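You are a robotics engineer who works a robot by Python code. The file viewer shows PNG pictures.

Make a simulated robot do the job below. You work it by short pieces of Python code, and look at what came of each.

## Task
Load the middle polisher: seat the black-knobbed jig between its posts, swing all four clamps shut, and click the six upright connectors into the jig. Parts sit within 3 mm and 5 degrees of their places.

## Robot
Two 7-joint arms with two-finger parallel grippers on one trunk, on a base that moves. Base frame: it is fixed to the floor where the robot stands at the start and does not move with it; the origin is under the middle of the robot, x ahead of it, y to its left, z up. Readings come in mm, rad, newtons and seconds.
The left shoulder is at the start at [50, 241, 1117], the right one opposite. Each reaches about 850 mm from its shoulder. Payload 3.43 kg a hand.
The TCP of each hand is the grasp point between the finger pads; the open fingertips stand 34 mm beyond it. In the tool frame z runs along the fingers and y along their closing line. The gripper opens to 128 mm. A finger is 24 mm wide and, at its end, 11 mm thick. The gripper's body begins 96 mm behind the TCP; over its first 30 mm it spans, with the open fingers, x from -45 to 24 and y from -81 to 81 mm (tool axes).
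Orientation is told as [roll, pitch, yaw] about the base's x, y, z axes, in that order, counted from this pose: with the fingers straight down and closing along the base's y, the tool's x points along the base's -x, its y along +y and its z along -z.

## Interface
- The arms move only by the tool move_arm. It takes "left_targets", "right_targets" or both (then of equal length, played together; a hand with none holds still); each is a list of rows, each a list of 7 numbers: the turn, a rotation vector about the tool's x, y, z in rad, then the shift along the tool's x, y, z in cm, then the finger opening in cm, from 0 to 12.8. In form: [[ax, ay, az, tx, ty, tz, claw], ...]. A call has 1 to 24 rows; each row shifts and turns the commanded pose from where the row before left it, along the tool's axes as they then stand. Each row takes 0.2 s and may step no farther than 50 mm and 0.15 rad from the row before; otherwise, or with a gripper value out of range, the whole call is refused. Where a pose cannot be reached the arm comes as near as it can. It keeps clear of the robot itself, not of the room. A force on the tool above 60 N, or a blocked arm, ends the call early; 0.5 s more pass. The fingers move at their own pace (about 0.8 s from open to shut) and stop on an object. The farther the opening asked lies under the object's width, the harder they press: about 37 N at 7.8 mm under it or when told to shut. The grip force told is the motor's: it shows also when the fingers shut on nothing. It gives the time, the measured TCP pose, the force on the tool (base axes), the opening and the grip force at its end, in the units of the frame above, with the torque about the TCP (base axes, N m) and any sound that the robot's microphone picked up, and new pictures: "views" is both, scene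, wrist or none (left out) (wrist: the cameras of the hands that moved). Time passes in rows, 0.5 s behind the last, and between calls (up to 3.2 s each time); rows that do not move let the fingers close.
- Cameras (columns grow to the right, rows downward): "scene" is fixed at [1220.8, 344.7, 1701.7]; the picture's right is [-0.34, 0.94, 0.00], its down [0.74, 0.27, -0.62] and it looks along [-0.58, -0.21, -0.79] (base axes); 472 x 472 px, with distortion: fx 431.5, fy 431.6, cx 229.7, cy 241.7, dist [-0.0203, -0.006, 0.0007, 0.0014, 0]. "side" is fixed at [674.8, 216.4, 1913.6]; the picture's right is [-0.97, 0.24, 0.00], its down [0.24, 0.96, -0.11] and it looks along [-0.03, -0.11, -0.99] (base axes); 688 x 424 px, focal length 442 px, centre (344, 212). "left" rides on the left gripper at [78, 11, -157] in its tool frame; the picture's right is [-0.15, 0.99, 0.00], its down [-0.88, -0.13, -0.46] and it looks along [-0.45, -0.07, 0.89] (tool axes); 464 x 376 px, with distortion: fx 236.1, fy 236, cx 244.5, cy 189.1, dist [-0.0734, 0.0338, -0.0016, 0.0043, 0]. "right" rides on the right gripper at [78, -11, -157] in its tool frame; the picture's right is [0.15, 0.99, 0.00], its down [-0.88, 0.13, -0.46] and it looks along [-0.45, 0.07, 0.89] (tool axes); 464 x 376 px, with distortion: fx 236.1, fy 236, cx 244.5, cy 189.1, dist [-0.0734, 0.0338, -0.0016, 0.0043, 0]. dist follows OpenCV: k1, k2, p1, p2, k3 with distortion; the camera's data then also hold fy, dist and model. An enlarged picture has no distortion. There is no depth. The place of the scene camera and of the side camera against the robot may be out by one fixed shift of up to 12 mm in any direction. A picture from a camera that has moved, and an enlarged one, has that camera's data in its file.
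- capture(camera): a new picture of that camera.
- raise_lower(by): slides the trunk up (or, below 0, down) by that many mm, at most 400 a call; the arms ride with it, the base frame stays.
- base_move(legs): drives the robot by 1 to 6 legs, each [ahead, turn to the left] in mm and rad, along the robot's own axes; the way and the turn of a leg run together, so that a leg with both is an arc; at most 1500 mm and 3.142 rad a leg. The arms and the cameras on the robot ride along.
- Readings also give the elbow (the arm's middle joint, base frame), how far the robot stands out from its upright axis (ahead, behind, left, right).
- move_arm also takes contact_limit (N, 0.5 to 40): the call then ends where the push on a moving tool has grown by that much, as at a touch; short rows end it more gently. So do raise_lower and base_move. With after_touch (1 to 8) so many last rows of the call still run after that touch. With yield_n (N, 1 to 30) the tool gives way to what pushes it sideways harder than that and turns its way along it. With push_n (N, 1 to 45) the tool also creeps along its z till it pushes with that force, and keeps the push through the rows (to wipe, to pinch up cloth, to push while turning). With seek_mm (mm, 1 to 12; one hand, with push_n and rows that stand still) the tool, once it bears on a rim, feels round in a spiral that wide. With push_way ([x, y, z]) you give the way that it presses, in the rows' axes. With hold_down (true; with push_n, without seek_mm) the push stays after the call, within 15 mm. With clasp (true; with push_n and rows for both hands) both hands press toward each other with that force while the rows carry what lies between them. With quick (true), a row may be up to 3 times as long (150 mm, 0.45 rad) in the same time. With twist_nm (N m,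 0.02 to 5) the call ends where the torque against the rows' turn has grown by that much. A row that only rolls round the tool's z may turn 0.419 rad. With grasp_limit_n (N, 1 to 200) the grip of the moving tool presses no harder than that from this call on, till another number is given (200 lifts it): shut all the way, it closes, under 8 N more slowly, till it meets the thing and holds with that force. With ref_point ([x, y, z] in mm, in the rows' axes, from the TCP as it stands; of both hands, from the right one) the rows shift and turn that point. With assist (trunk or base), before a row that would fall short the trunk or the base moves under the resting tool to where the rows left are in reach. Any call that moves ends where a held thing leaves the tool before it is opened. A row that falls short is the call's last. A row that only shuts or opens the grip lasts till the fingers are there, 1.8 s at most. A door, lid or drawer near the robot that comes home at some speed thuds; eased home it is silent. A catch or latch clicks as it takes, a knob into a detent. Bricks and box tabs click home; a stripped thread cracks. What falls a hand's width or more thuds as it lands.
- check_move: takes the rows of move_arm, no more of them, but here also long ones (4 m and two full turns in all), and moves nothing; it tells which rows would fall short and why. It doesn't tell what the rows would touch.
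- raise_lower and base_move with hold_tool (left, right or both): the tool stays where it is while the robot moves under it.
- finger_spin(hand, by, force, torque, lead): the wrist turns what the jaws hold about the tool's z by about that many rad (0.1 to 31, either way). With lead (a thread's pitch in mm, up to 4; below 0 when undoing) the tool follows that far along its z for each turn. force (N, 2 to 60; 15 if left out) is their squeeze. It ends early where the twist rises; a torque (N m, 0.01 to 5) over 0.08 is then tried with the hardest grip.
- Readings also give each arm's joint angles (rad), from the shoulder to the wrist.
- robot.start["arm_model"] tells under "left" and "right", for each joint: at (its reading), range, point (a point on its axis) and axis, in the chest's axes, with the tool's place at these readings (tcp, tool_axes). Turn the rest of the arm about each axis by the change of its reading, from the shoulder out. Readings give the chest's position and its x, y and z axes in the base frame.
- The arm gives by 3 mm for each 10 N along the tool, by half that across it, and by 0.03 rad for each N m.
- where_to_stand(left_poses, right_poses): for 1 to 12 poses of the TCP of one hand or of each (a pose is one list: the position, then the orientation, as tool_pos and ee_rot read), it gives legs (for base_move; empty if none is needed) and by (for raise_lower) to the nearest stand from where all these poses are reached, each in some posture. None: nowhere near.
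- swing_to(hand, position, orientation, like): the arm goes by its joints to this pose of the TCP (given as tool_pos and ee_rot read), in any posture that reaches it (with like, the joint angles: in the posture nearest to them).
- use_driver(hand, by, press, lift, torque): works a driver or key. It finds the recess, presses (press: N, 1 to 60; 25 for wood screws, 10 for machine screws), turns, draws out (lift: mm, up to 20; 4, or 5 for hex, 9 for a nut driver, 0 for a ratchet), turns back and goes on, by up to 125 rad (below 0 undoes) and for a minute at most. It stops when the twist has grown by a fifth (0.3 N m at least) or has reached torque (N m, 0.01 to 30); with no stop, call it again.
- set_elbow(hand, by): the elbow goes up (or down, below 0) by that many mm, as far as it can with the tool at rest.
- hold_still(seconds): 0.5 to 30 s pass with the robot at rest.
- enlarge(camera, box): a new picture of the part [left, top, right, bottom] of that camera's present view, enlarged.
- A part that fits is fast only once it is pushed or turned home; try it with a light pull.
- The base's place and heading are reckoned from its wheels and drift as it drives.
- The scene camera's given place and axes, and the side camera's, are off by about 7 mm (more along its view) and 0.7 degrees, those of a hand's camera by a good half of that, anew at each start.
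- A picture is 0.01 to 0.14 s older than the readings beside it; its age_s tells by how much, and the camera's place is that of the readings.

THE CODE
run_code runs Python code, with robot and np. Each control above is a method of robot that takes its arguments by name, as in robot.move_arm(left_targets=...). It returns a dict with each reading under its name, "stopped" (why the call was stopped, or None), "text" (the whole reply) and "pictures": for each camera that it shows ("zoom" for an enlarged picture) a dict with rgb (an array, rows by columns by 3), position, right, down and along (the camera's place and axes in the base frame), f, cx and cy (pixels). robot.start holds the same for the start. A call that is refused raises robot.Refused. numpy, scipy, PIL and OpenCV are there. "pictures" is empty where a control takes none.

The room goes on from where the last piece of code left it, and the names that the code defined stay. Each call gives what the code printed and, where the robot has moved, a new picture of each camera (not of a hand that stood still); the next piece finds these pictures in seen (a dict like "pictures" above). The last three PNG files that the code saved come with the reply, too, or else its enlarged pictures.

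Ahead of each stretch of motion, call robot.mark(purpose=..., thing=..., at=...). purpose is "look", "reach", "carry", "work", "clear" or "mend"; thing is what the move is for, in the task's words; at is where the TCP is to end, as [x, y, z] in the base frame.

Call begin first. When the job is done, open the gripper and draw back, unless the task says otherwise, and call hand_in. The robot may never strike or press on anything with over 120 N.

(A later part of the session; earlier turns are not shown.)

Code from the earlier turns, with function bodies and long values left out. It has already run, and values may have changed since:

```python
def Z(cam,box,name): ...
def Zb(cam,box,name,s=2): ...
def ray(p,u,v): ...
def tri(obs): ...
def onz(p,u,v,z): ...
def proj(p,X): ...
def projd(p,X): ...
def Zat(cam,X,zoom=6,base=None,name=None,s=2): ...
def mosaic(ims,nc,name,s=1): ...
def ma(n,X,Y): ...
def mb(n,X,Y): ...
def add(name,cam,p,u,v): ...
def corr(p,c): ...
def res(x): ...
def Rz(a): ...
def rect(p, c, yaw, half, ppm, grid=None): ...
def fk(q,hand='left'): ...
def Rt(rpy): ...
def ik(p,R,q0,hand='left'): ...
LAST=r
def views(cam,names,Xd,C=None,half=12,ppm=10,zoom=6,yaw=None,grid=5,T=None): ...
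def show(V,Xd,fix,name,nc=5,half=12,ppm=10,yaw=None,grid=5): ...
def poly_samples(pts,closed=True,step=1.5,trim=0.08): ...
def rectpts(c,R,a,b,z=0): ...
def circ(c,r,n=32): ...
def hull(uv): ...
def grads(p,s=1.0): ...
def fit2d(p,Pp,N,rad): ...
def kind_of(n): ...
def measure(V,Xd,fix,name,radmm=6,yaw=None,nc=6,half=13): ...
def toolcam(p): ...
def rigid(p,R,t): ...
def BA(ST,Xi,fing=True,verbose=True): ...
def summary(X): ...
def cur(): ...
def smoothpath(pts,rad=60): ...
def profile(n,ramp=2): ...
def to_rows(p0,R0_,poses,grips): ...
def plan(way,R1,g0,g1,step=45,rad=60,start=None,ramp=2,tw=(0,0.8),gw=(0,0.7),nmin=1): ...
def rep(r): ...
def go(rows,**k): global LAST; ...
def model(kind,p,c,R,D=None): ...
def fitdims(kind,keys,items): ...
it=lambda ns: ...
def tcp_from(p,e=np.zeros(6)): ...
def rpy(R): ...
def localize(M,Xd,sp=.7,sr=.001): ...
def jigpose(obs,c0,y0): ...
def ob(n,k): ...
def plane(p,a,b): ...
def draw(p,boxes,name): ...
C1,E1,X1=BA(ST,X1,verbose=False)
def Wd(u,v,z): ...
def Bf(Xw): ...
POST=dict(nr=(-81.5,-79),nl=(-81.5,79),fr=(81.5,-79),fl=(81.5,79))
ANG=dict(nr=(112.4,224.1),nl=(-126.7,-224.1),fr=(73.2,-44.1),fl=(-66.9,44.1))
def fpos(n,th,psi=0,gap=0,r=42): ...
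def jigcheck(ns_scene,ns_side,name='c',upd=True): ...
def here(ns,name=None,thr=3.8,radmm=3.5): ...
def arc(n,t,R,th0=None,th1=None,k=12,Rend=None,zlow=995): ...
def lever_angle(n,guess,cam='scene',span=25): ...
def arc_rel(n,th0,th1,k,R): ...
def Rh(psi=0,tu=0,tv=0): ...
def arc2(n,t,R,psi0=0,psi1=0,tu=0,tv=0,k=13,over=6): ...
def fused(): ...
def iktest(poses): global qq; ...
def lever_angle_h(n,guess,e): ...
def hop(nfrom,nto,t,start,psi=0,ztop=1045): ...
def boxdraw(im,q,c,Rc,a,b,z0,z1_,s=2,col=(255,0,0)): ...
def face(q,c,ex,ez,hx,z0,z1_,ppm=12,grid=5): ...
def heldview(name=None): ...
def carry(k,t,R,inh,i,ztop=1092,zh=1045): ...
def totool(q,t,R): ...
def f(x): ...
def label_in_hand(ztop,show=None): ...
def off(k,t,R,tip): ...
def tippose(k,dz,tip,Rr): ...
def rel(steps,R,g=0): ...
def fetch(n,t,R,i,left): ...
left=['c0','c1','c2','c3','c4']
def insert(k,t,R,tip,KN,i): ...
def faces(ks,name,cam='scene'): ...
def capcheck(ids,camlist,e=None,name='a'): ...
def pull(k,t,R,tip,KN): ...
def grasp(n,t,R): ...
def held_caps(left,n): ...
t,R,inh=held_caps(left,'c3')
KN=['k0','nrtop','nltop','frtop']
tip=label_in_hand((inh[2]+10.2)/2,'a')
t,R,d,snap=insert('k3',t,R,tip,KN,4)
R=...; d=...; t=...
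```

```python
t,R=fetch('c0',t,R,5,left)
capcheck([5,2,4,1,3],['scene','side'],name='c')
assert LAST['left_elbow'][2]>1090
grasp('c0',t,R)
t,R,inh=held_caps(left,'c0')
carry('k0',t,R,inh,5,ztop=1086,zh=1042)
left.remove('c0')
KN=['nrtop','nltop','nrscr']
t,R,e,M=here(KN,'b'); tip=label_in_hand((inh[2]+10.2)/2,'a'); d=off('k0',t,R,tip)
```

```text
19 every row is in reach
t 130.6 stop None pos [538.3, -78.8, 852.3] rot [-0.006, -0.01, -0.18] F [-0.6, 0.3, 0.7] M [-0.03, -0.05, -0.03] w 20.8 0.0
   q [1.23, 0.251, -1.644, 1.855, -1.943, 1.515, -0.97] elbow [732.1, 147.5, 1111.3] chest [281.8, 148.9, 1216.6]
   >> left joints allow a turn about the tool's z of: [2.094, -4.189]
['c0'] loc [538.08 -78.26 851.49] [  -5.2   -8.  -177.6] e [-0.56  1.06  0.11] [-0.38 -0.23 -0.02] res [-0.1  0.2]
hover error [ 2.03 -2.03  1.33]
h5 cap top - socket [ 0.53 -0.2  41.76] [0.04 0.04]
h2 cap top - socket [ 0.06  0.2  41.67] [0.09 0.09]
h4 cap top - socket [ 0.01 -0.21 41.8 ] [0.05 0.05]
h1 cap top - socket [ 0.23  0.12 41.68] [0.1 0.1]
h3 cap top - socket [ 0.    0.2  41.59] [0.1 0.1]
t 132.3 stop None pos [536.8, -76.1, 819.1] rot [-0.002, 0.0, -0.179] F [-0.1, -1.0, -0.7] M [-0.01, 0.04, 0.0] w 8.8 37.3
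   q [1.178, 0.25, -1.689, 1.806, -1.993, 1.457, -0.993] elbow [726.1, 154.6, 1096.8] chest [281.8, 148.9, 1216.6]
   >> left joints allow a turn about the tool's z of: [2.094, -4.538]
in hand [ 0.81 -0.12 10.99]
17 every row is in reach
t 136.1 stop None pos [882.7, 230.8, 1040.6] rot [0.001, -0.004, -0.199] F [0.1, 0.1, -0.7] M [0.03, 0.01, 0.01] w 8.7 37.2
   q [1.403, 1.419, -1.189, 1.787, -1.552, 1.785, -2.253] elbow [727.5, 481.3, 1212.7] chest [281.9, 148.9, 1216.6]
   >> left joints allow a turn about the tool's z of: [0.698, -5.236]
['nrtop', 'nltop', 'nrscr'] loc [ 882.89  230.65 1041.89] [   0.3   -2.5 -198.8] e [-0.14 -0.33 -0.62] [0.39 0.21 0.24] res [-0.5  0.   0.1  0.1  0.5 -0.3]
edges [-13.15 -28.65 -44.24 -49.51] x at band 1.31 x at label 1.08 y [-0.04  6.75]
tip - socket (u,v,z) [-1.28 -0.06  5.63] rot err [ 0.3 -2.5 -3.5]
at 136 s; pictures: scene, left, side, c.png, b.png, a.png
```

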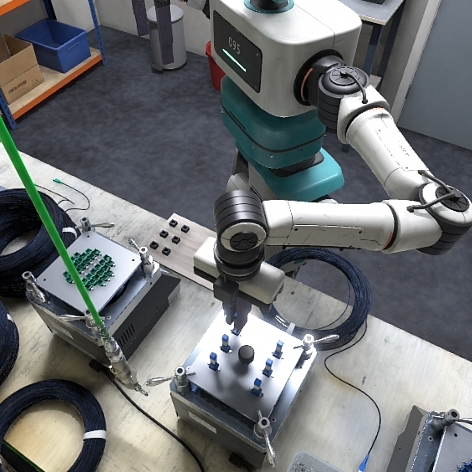

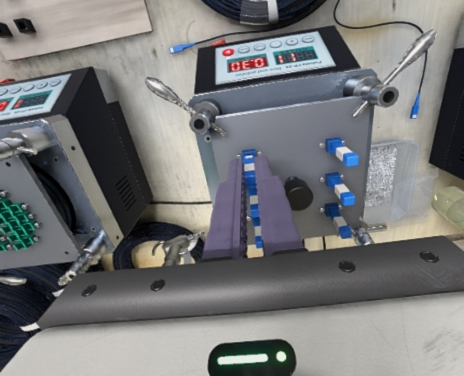

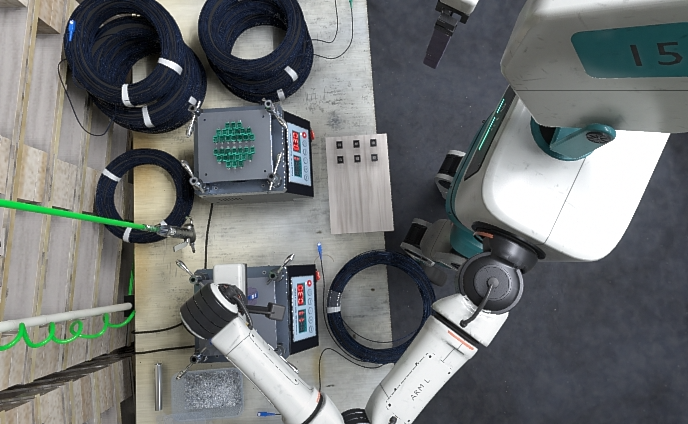

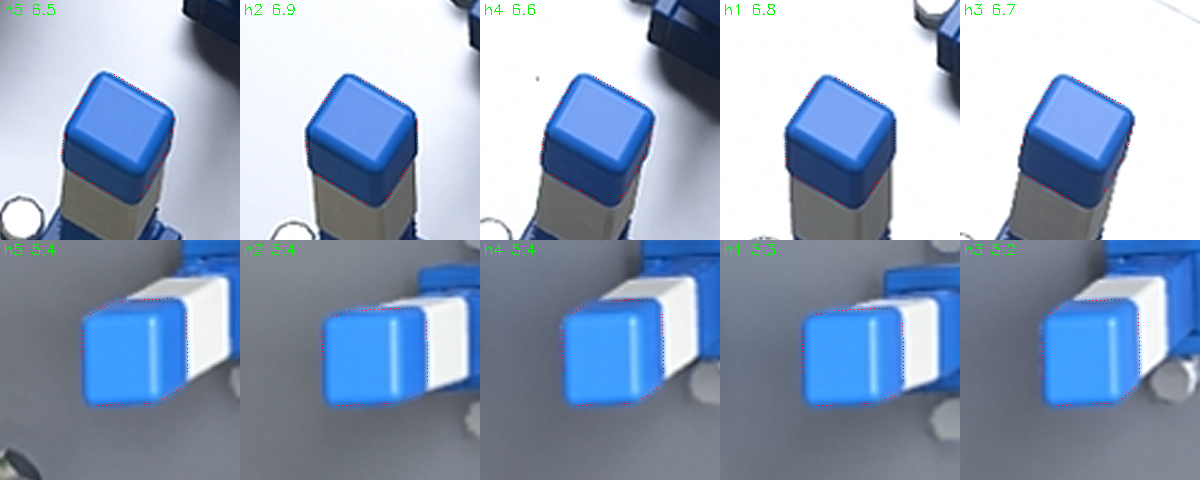

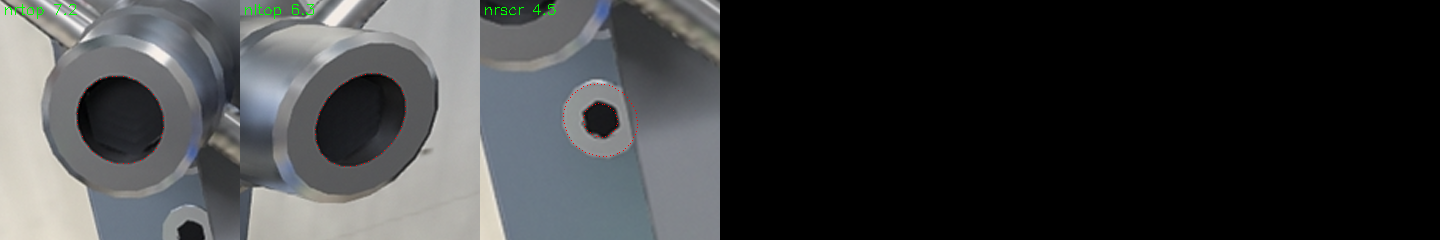

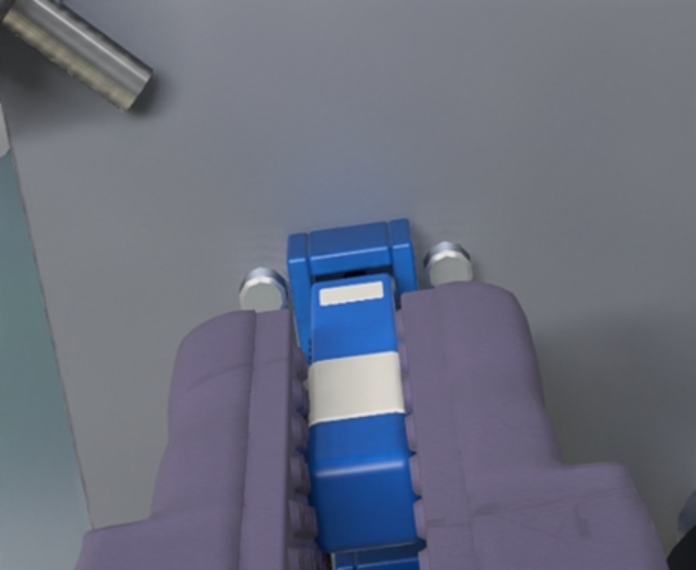

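```python
t,R,d,snap=insert('k0',t,R,tip,KN,5)
if snap and d[2]<-7.0 and LAST['stopped'] is None: t,R,d=pull('k0',t,R,tip,KN)
heldview('a');
```

```text
t 136.8 stop None pos [884.2, 229.7, 1037.5] rot [0.001, -0.004, -0.199] F [-0.6, -0.9, 0.2] M [0.02, -0.03, 0.01] w 8.7 36.7
   q [1.398, 1.421, -1.192, 1.787, -1.555, 1.777, -2.255] elbow [727.5, 481.3, 1212.7] chest [281.8, 148.9, 1216.6]
   >> left joints allow a turn about the tool's z of: [0.698, -5.236]
['nrtop', 'nltop', 'nrscr'] loc [ 883.59  230.67 1038.98] [   1.1   -3.5 -198.7] e [-0.22  0.29  0.13] [-0.06  0.18 -0.41] res [-0.2  0.3 -0.  -0.2  0.3 -0.1]
tip - socket (u,v,z) [-0.54  0.13  2.72] rot err [ 1.1 -3.5 -3.5]
t 139.2 stop None pos [883.9, 229.8, 1029.0] rot [0.003, -0.004, -0.193] F [-2.5, 3.8, 18.1] M [0.21, 0.07, 0.01] w 8.7 37.6
   q [1.374, 1.421, -1.201, 1.785, -1.566, 1.747, -2.255] elbow [727.9, 481.0, 1208.3] chest [279.4, 150.1, 1215.9]
   >> left joints allow a turn about the tool's z of: [0.698, -5.236]
   >> heard: snap
['nrtop', 'nltop', 'nrscr'] loc [ 883.64  230.34 1029.25] [   3.6   -5.4 -194.1] e [-0.09 -0.33  0.21] [ 0.36 -0.07  0.55] res [-0.2 -0.  -0.   0.2  0.2 -0.4]
tip - socket (u,v,z) [-0.3  -0.03 -7.01] rot err [ 3.6 -5.4  1.2]
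t 140.2 stop None pos [884.4, 229.7, 1029.0] rot [0.002, 0.004, -0.195] F [-0.1, -0.9, -8.6] M [0.0, 0.03, 0.0] w 8.7 36.8
   q [1.375, 1.419, -1.197, 1.784, -1.56, 1.758, -2.255] elbow [727.9, 479.7, 1211.1] chest [282.1, 148.1, 1215.2]
   >> left joints allow a turn about the tool's z of: [0.698, -5.236]
['nrtop', 'nltop', 'nrscr'] loc [ 884.16  230.43 1029.34] [   0.6    4.5 -196.8] e [ 0.17 -0.87 -0.78] [ 0.51  0.76 -0.32] res [-0.7  0.3  0.  -0.2  0.9 -0.2]
tip - socket (u,v,z) [-0.41 -0.03 -6.91] rot err [ 0.6  4.5 -1.6]
rise in pull 0.09
at 140 s; pictures: scene, left, side, a.png
```

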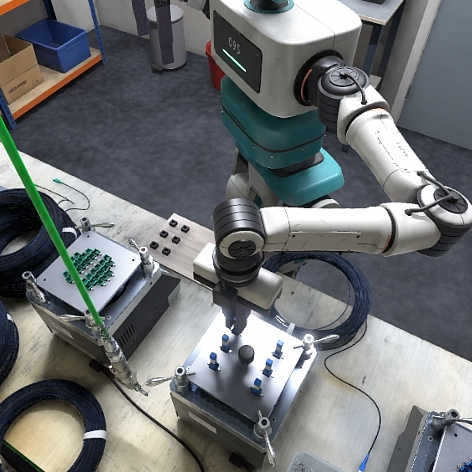

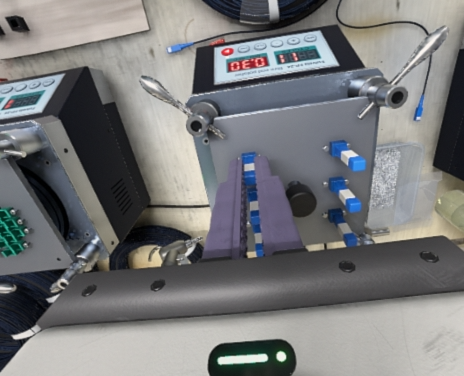

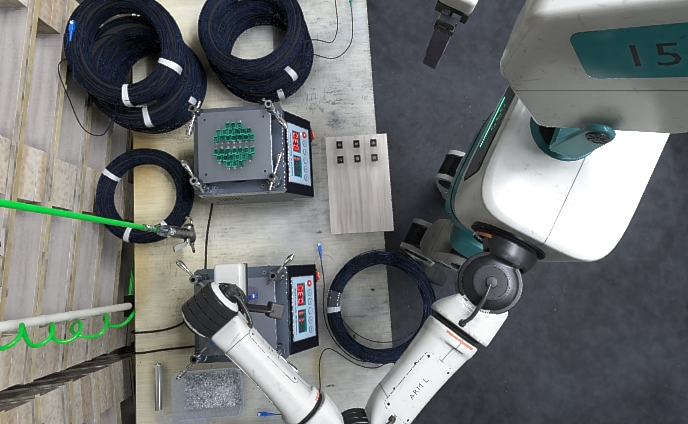

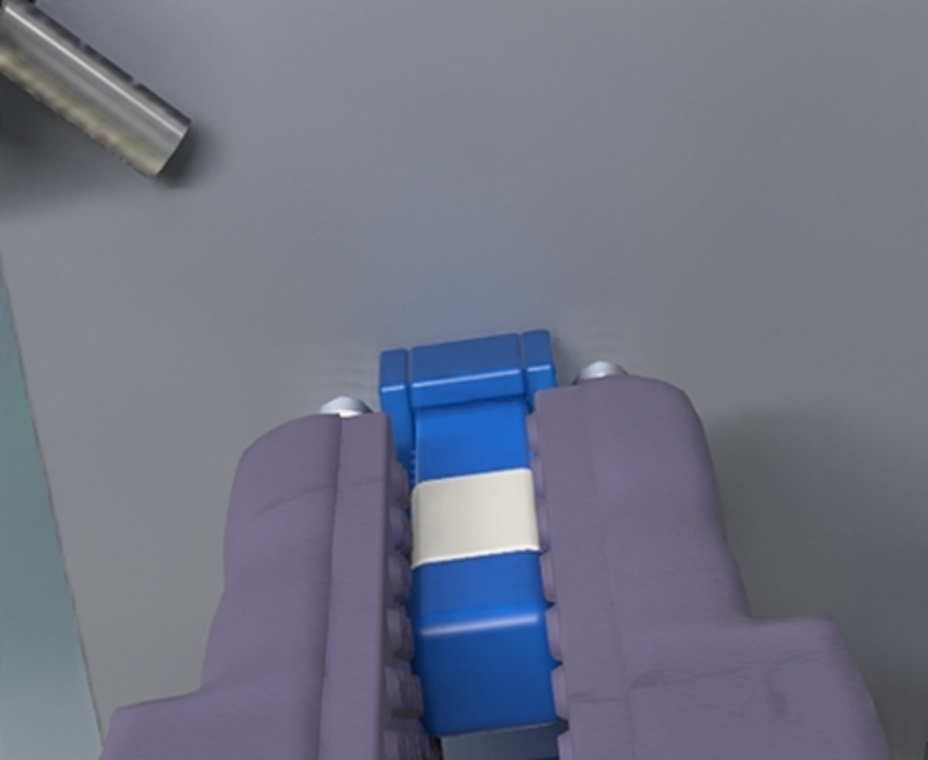

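```python
end=Wd(-170,-190,1140)
rows=[[0,0,0,0,0,0,2.1]]+plan([np.r_[t[:2],1100],end],None,21,128,step=44,start=(t+[0,0,3],R),rad=35,ramp=3,gw=(.25,.9))
ck=robot.check_move(left_targets=rows)['text']; print(len(rows),ck); assert 'every row' in ck
robot.mark(purpose='clear',thing='loaded middle polisher',at=end.tolist())
go(rows,views='none')
capcheck([0,1,2,3,4,5],['scene','side'],name='a')
for n in POST:
    lever_angle(n,ANG[n][1],span=15); lever_angle(n,ANG[n][1],'side',span=15)
Zb('scene',[140,270,345,472],'b'); Zb('side',[165,240,335,395],'c');
```

```text
10 every row is in reach
t 143.5 stop None pos [725.8, 110.8, 1138.5] rot [0.002, -0.001, -0.193] F [0.2, -1.2, 0.2] M [0.0, -0.04, -0.01] w 128.0 0.1
   q [1.831, 1.059, -1.319, 2.066, -1.215, 1.923, -1.525] elbow [773.4, 385.7, 1264.5] chest [281.7, 147.8, 1217.4]
   >> left joints allow a turn about the tool's z of: [1.396, -4.538]
h0 cap top - socket [ 0.07 -0.07 41.72] [0.02 0.02]
h1 cap top - socket [ 0.25  0.19 41.71] [0.03 0.03]
h2 cap top - socket [ 0.08  0.22 41.61] [0.08 0.08]
h3 cap top - socket [-0.02  0.17 41.52] [0.13 0.13]
h4 cap top - socket [ 0.02 -0.23 41.73] [0.08 0.08]
h5 cap top - socket [ 0.52 -0.16 41.59] [0.12 0.12]
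nr scene angle 224.7 diag 224.1
nr side angle 224.5 diag 224.1
nl scene angle -224.5 diag -224.1
nl side angle -238.9 diag -224.1
fr scene angle -45.7 diag -44.1
fr side angle -44.5 diag -44.1
fl scene angle 45.1 diag 44.1
fl side angle 45.1 diag 44.1
at 143 s; pictures: scene, left, side, a.png, b.png, c.png
```

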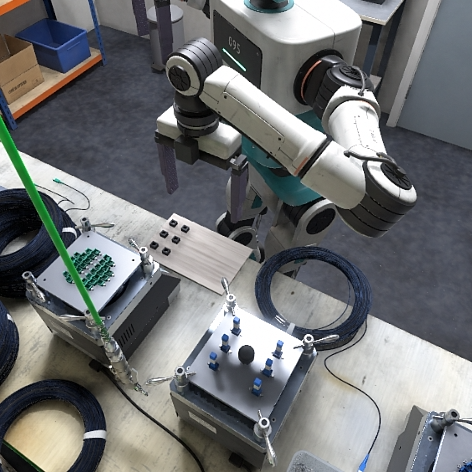

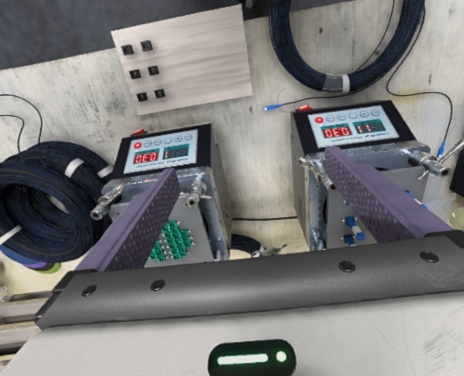

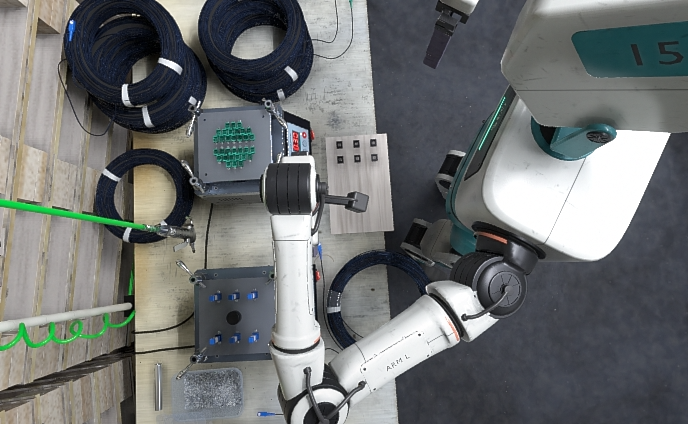

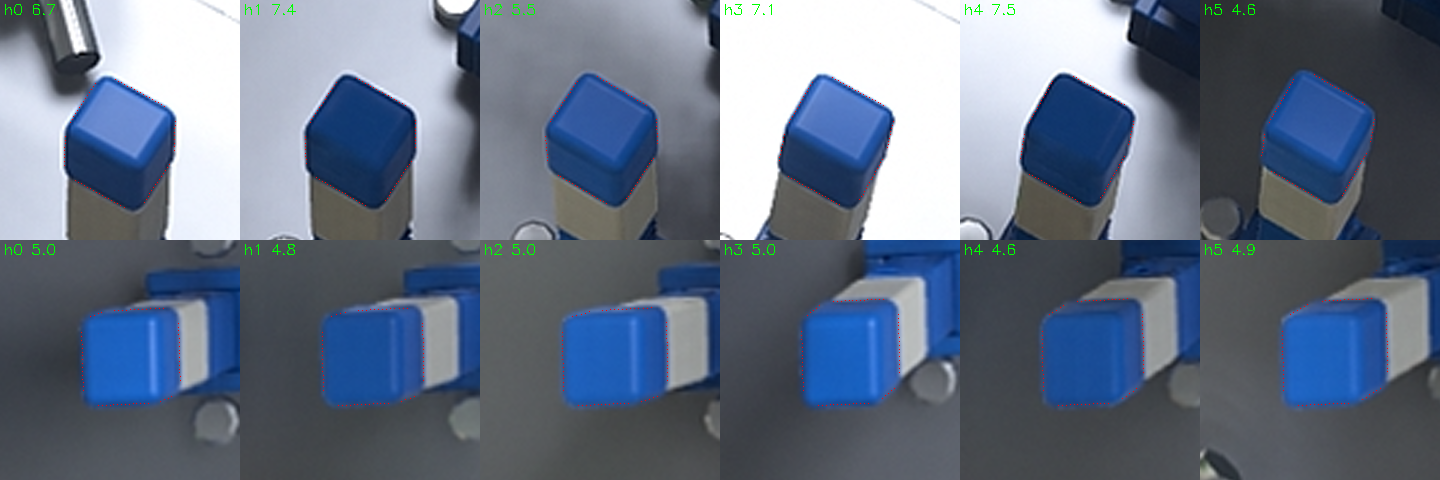

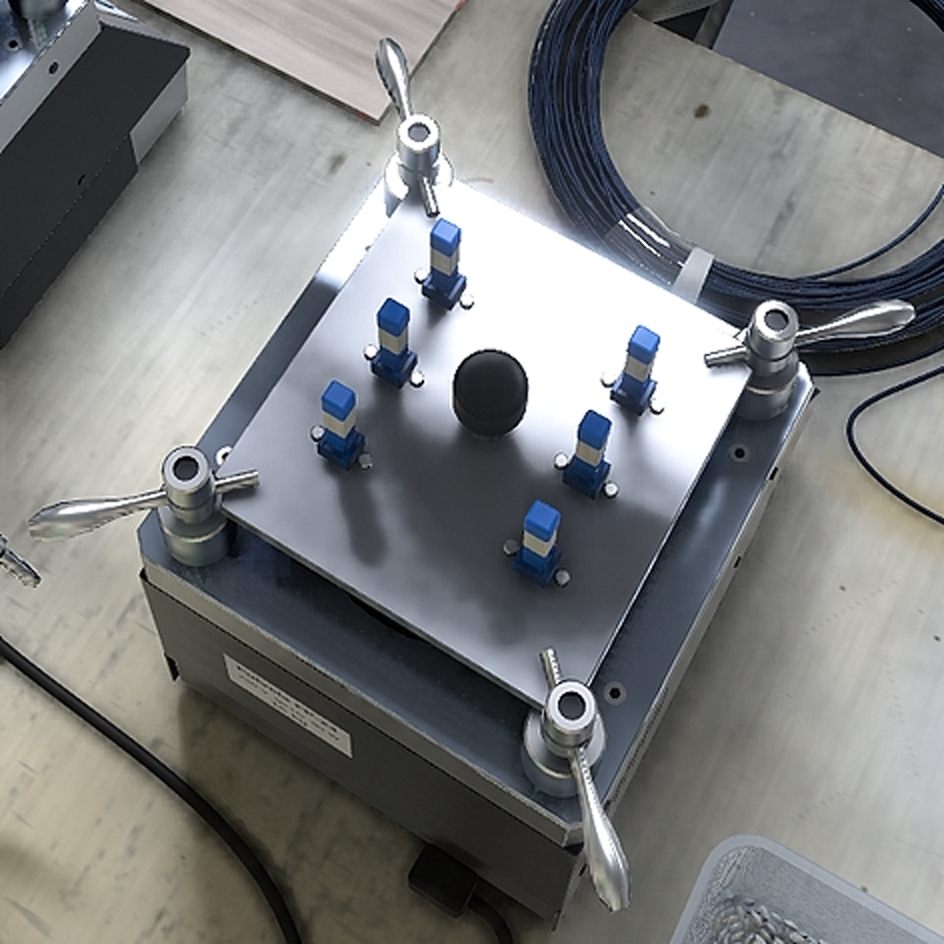

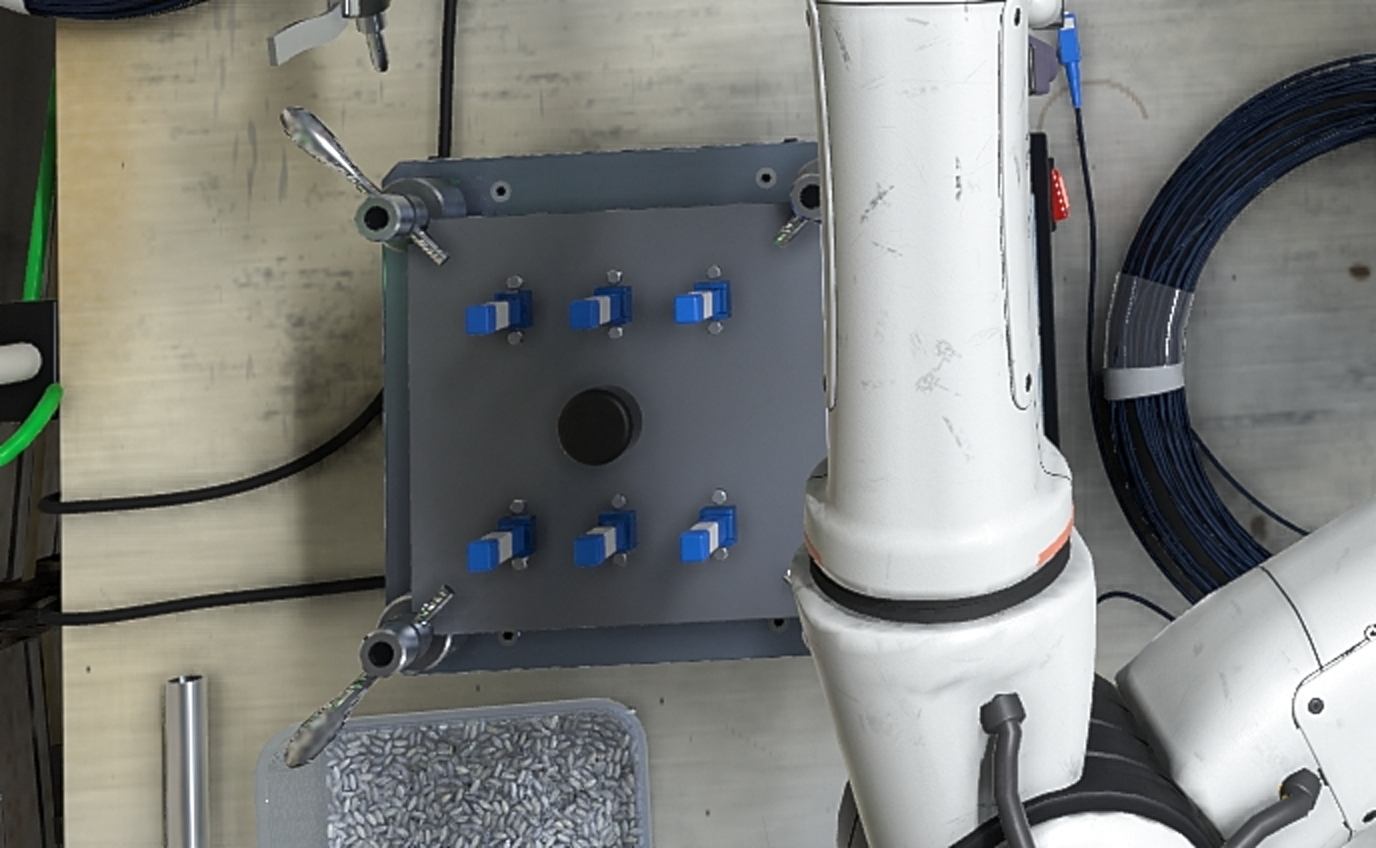

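Request:
hand_in()

```text
Handed in.
```

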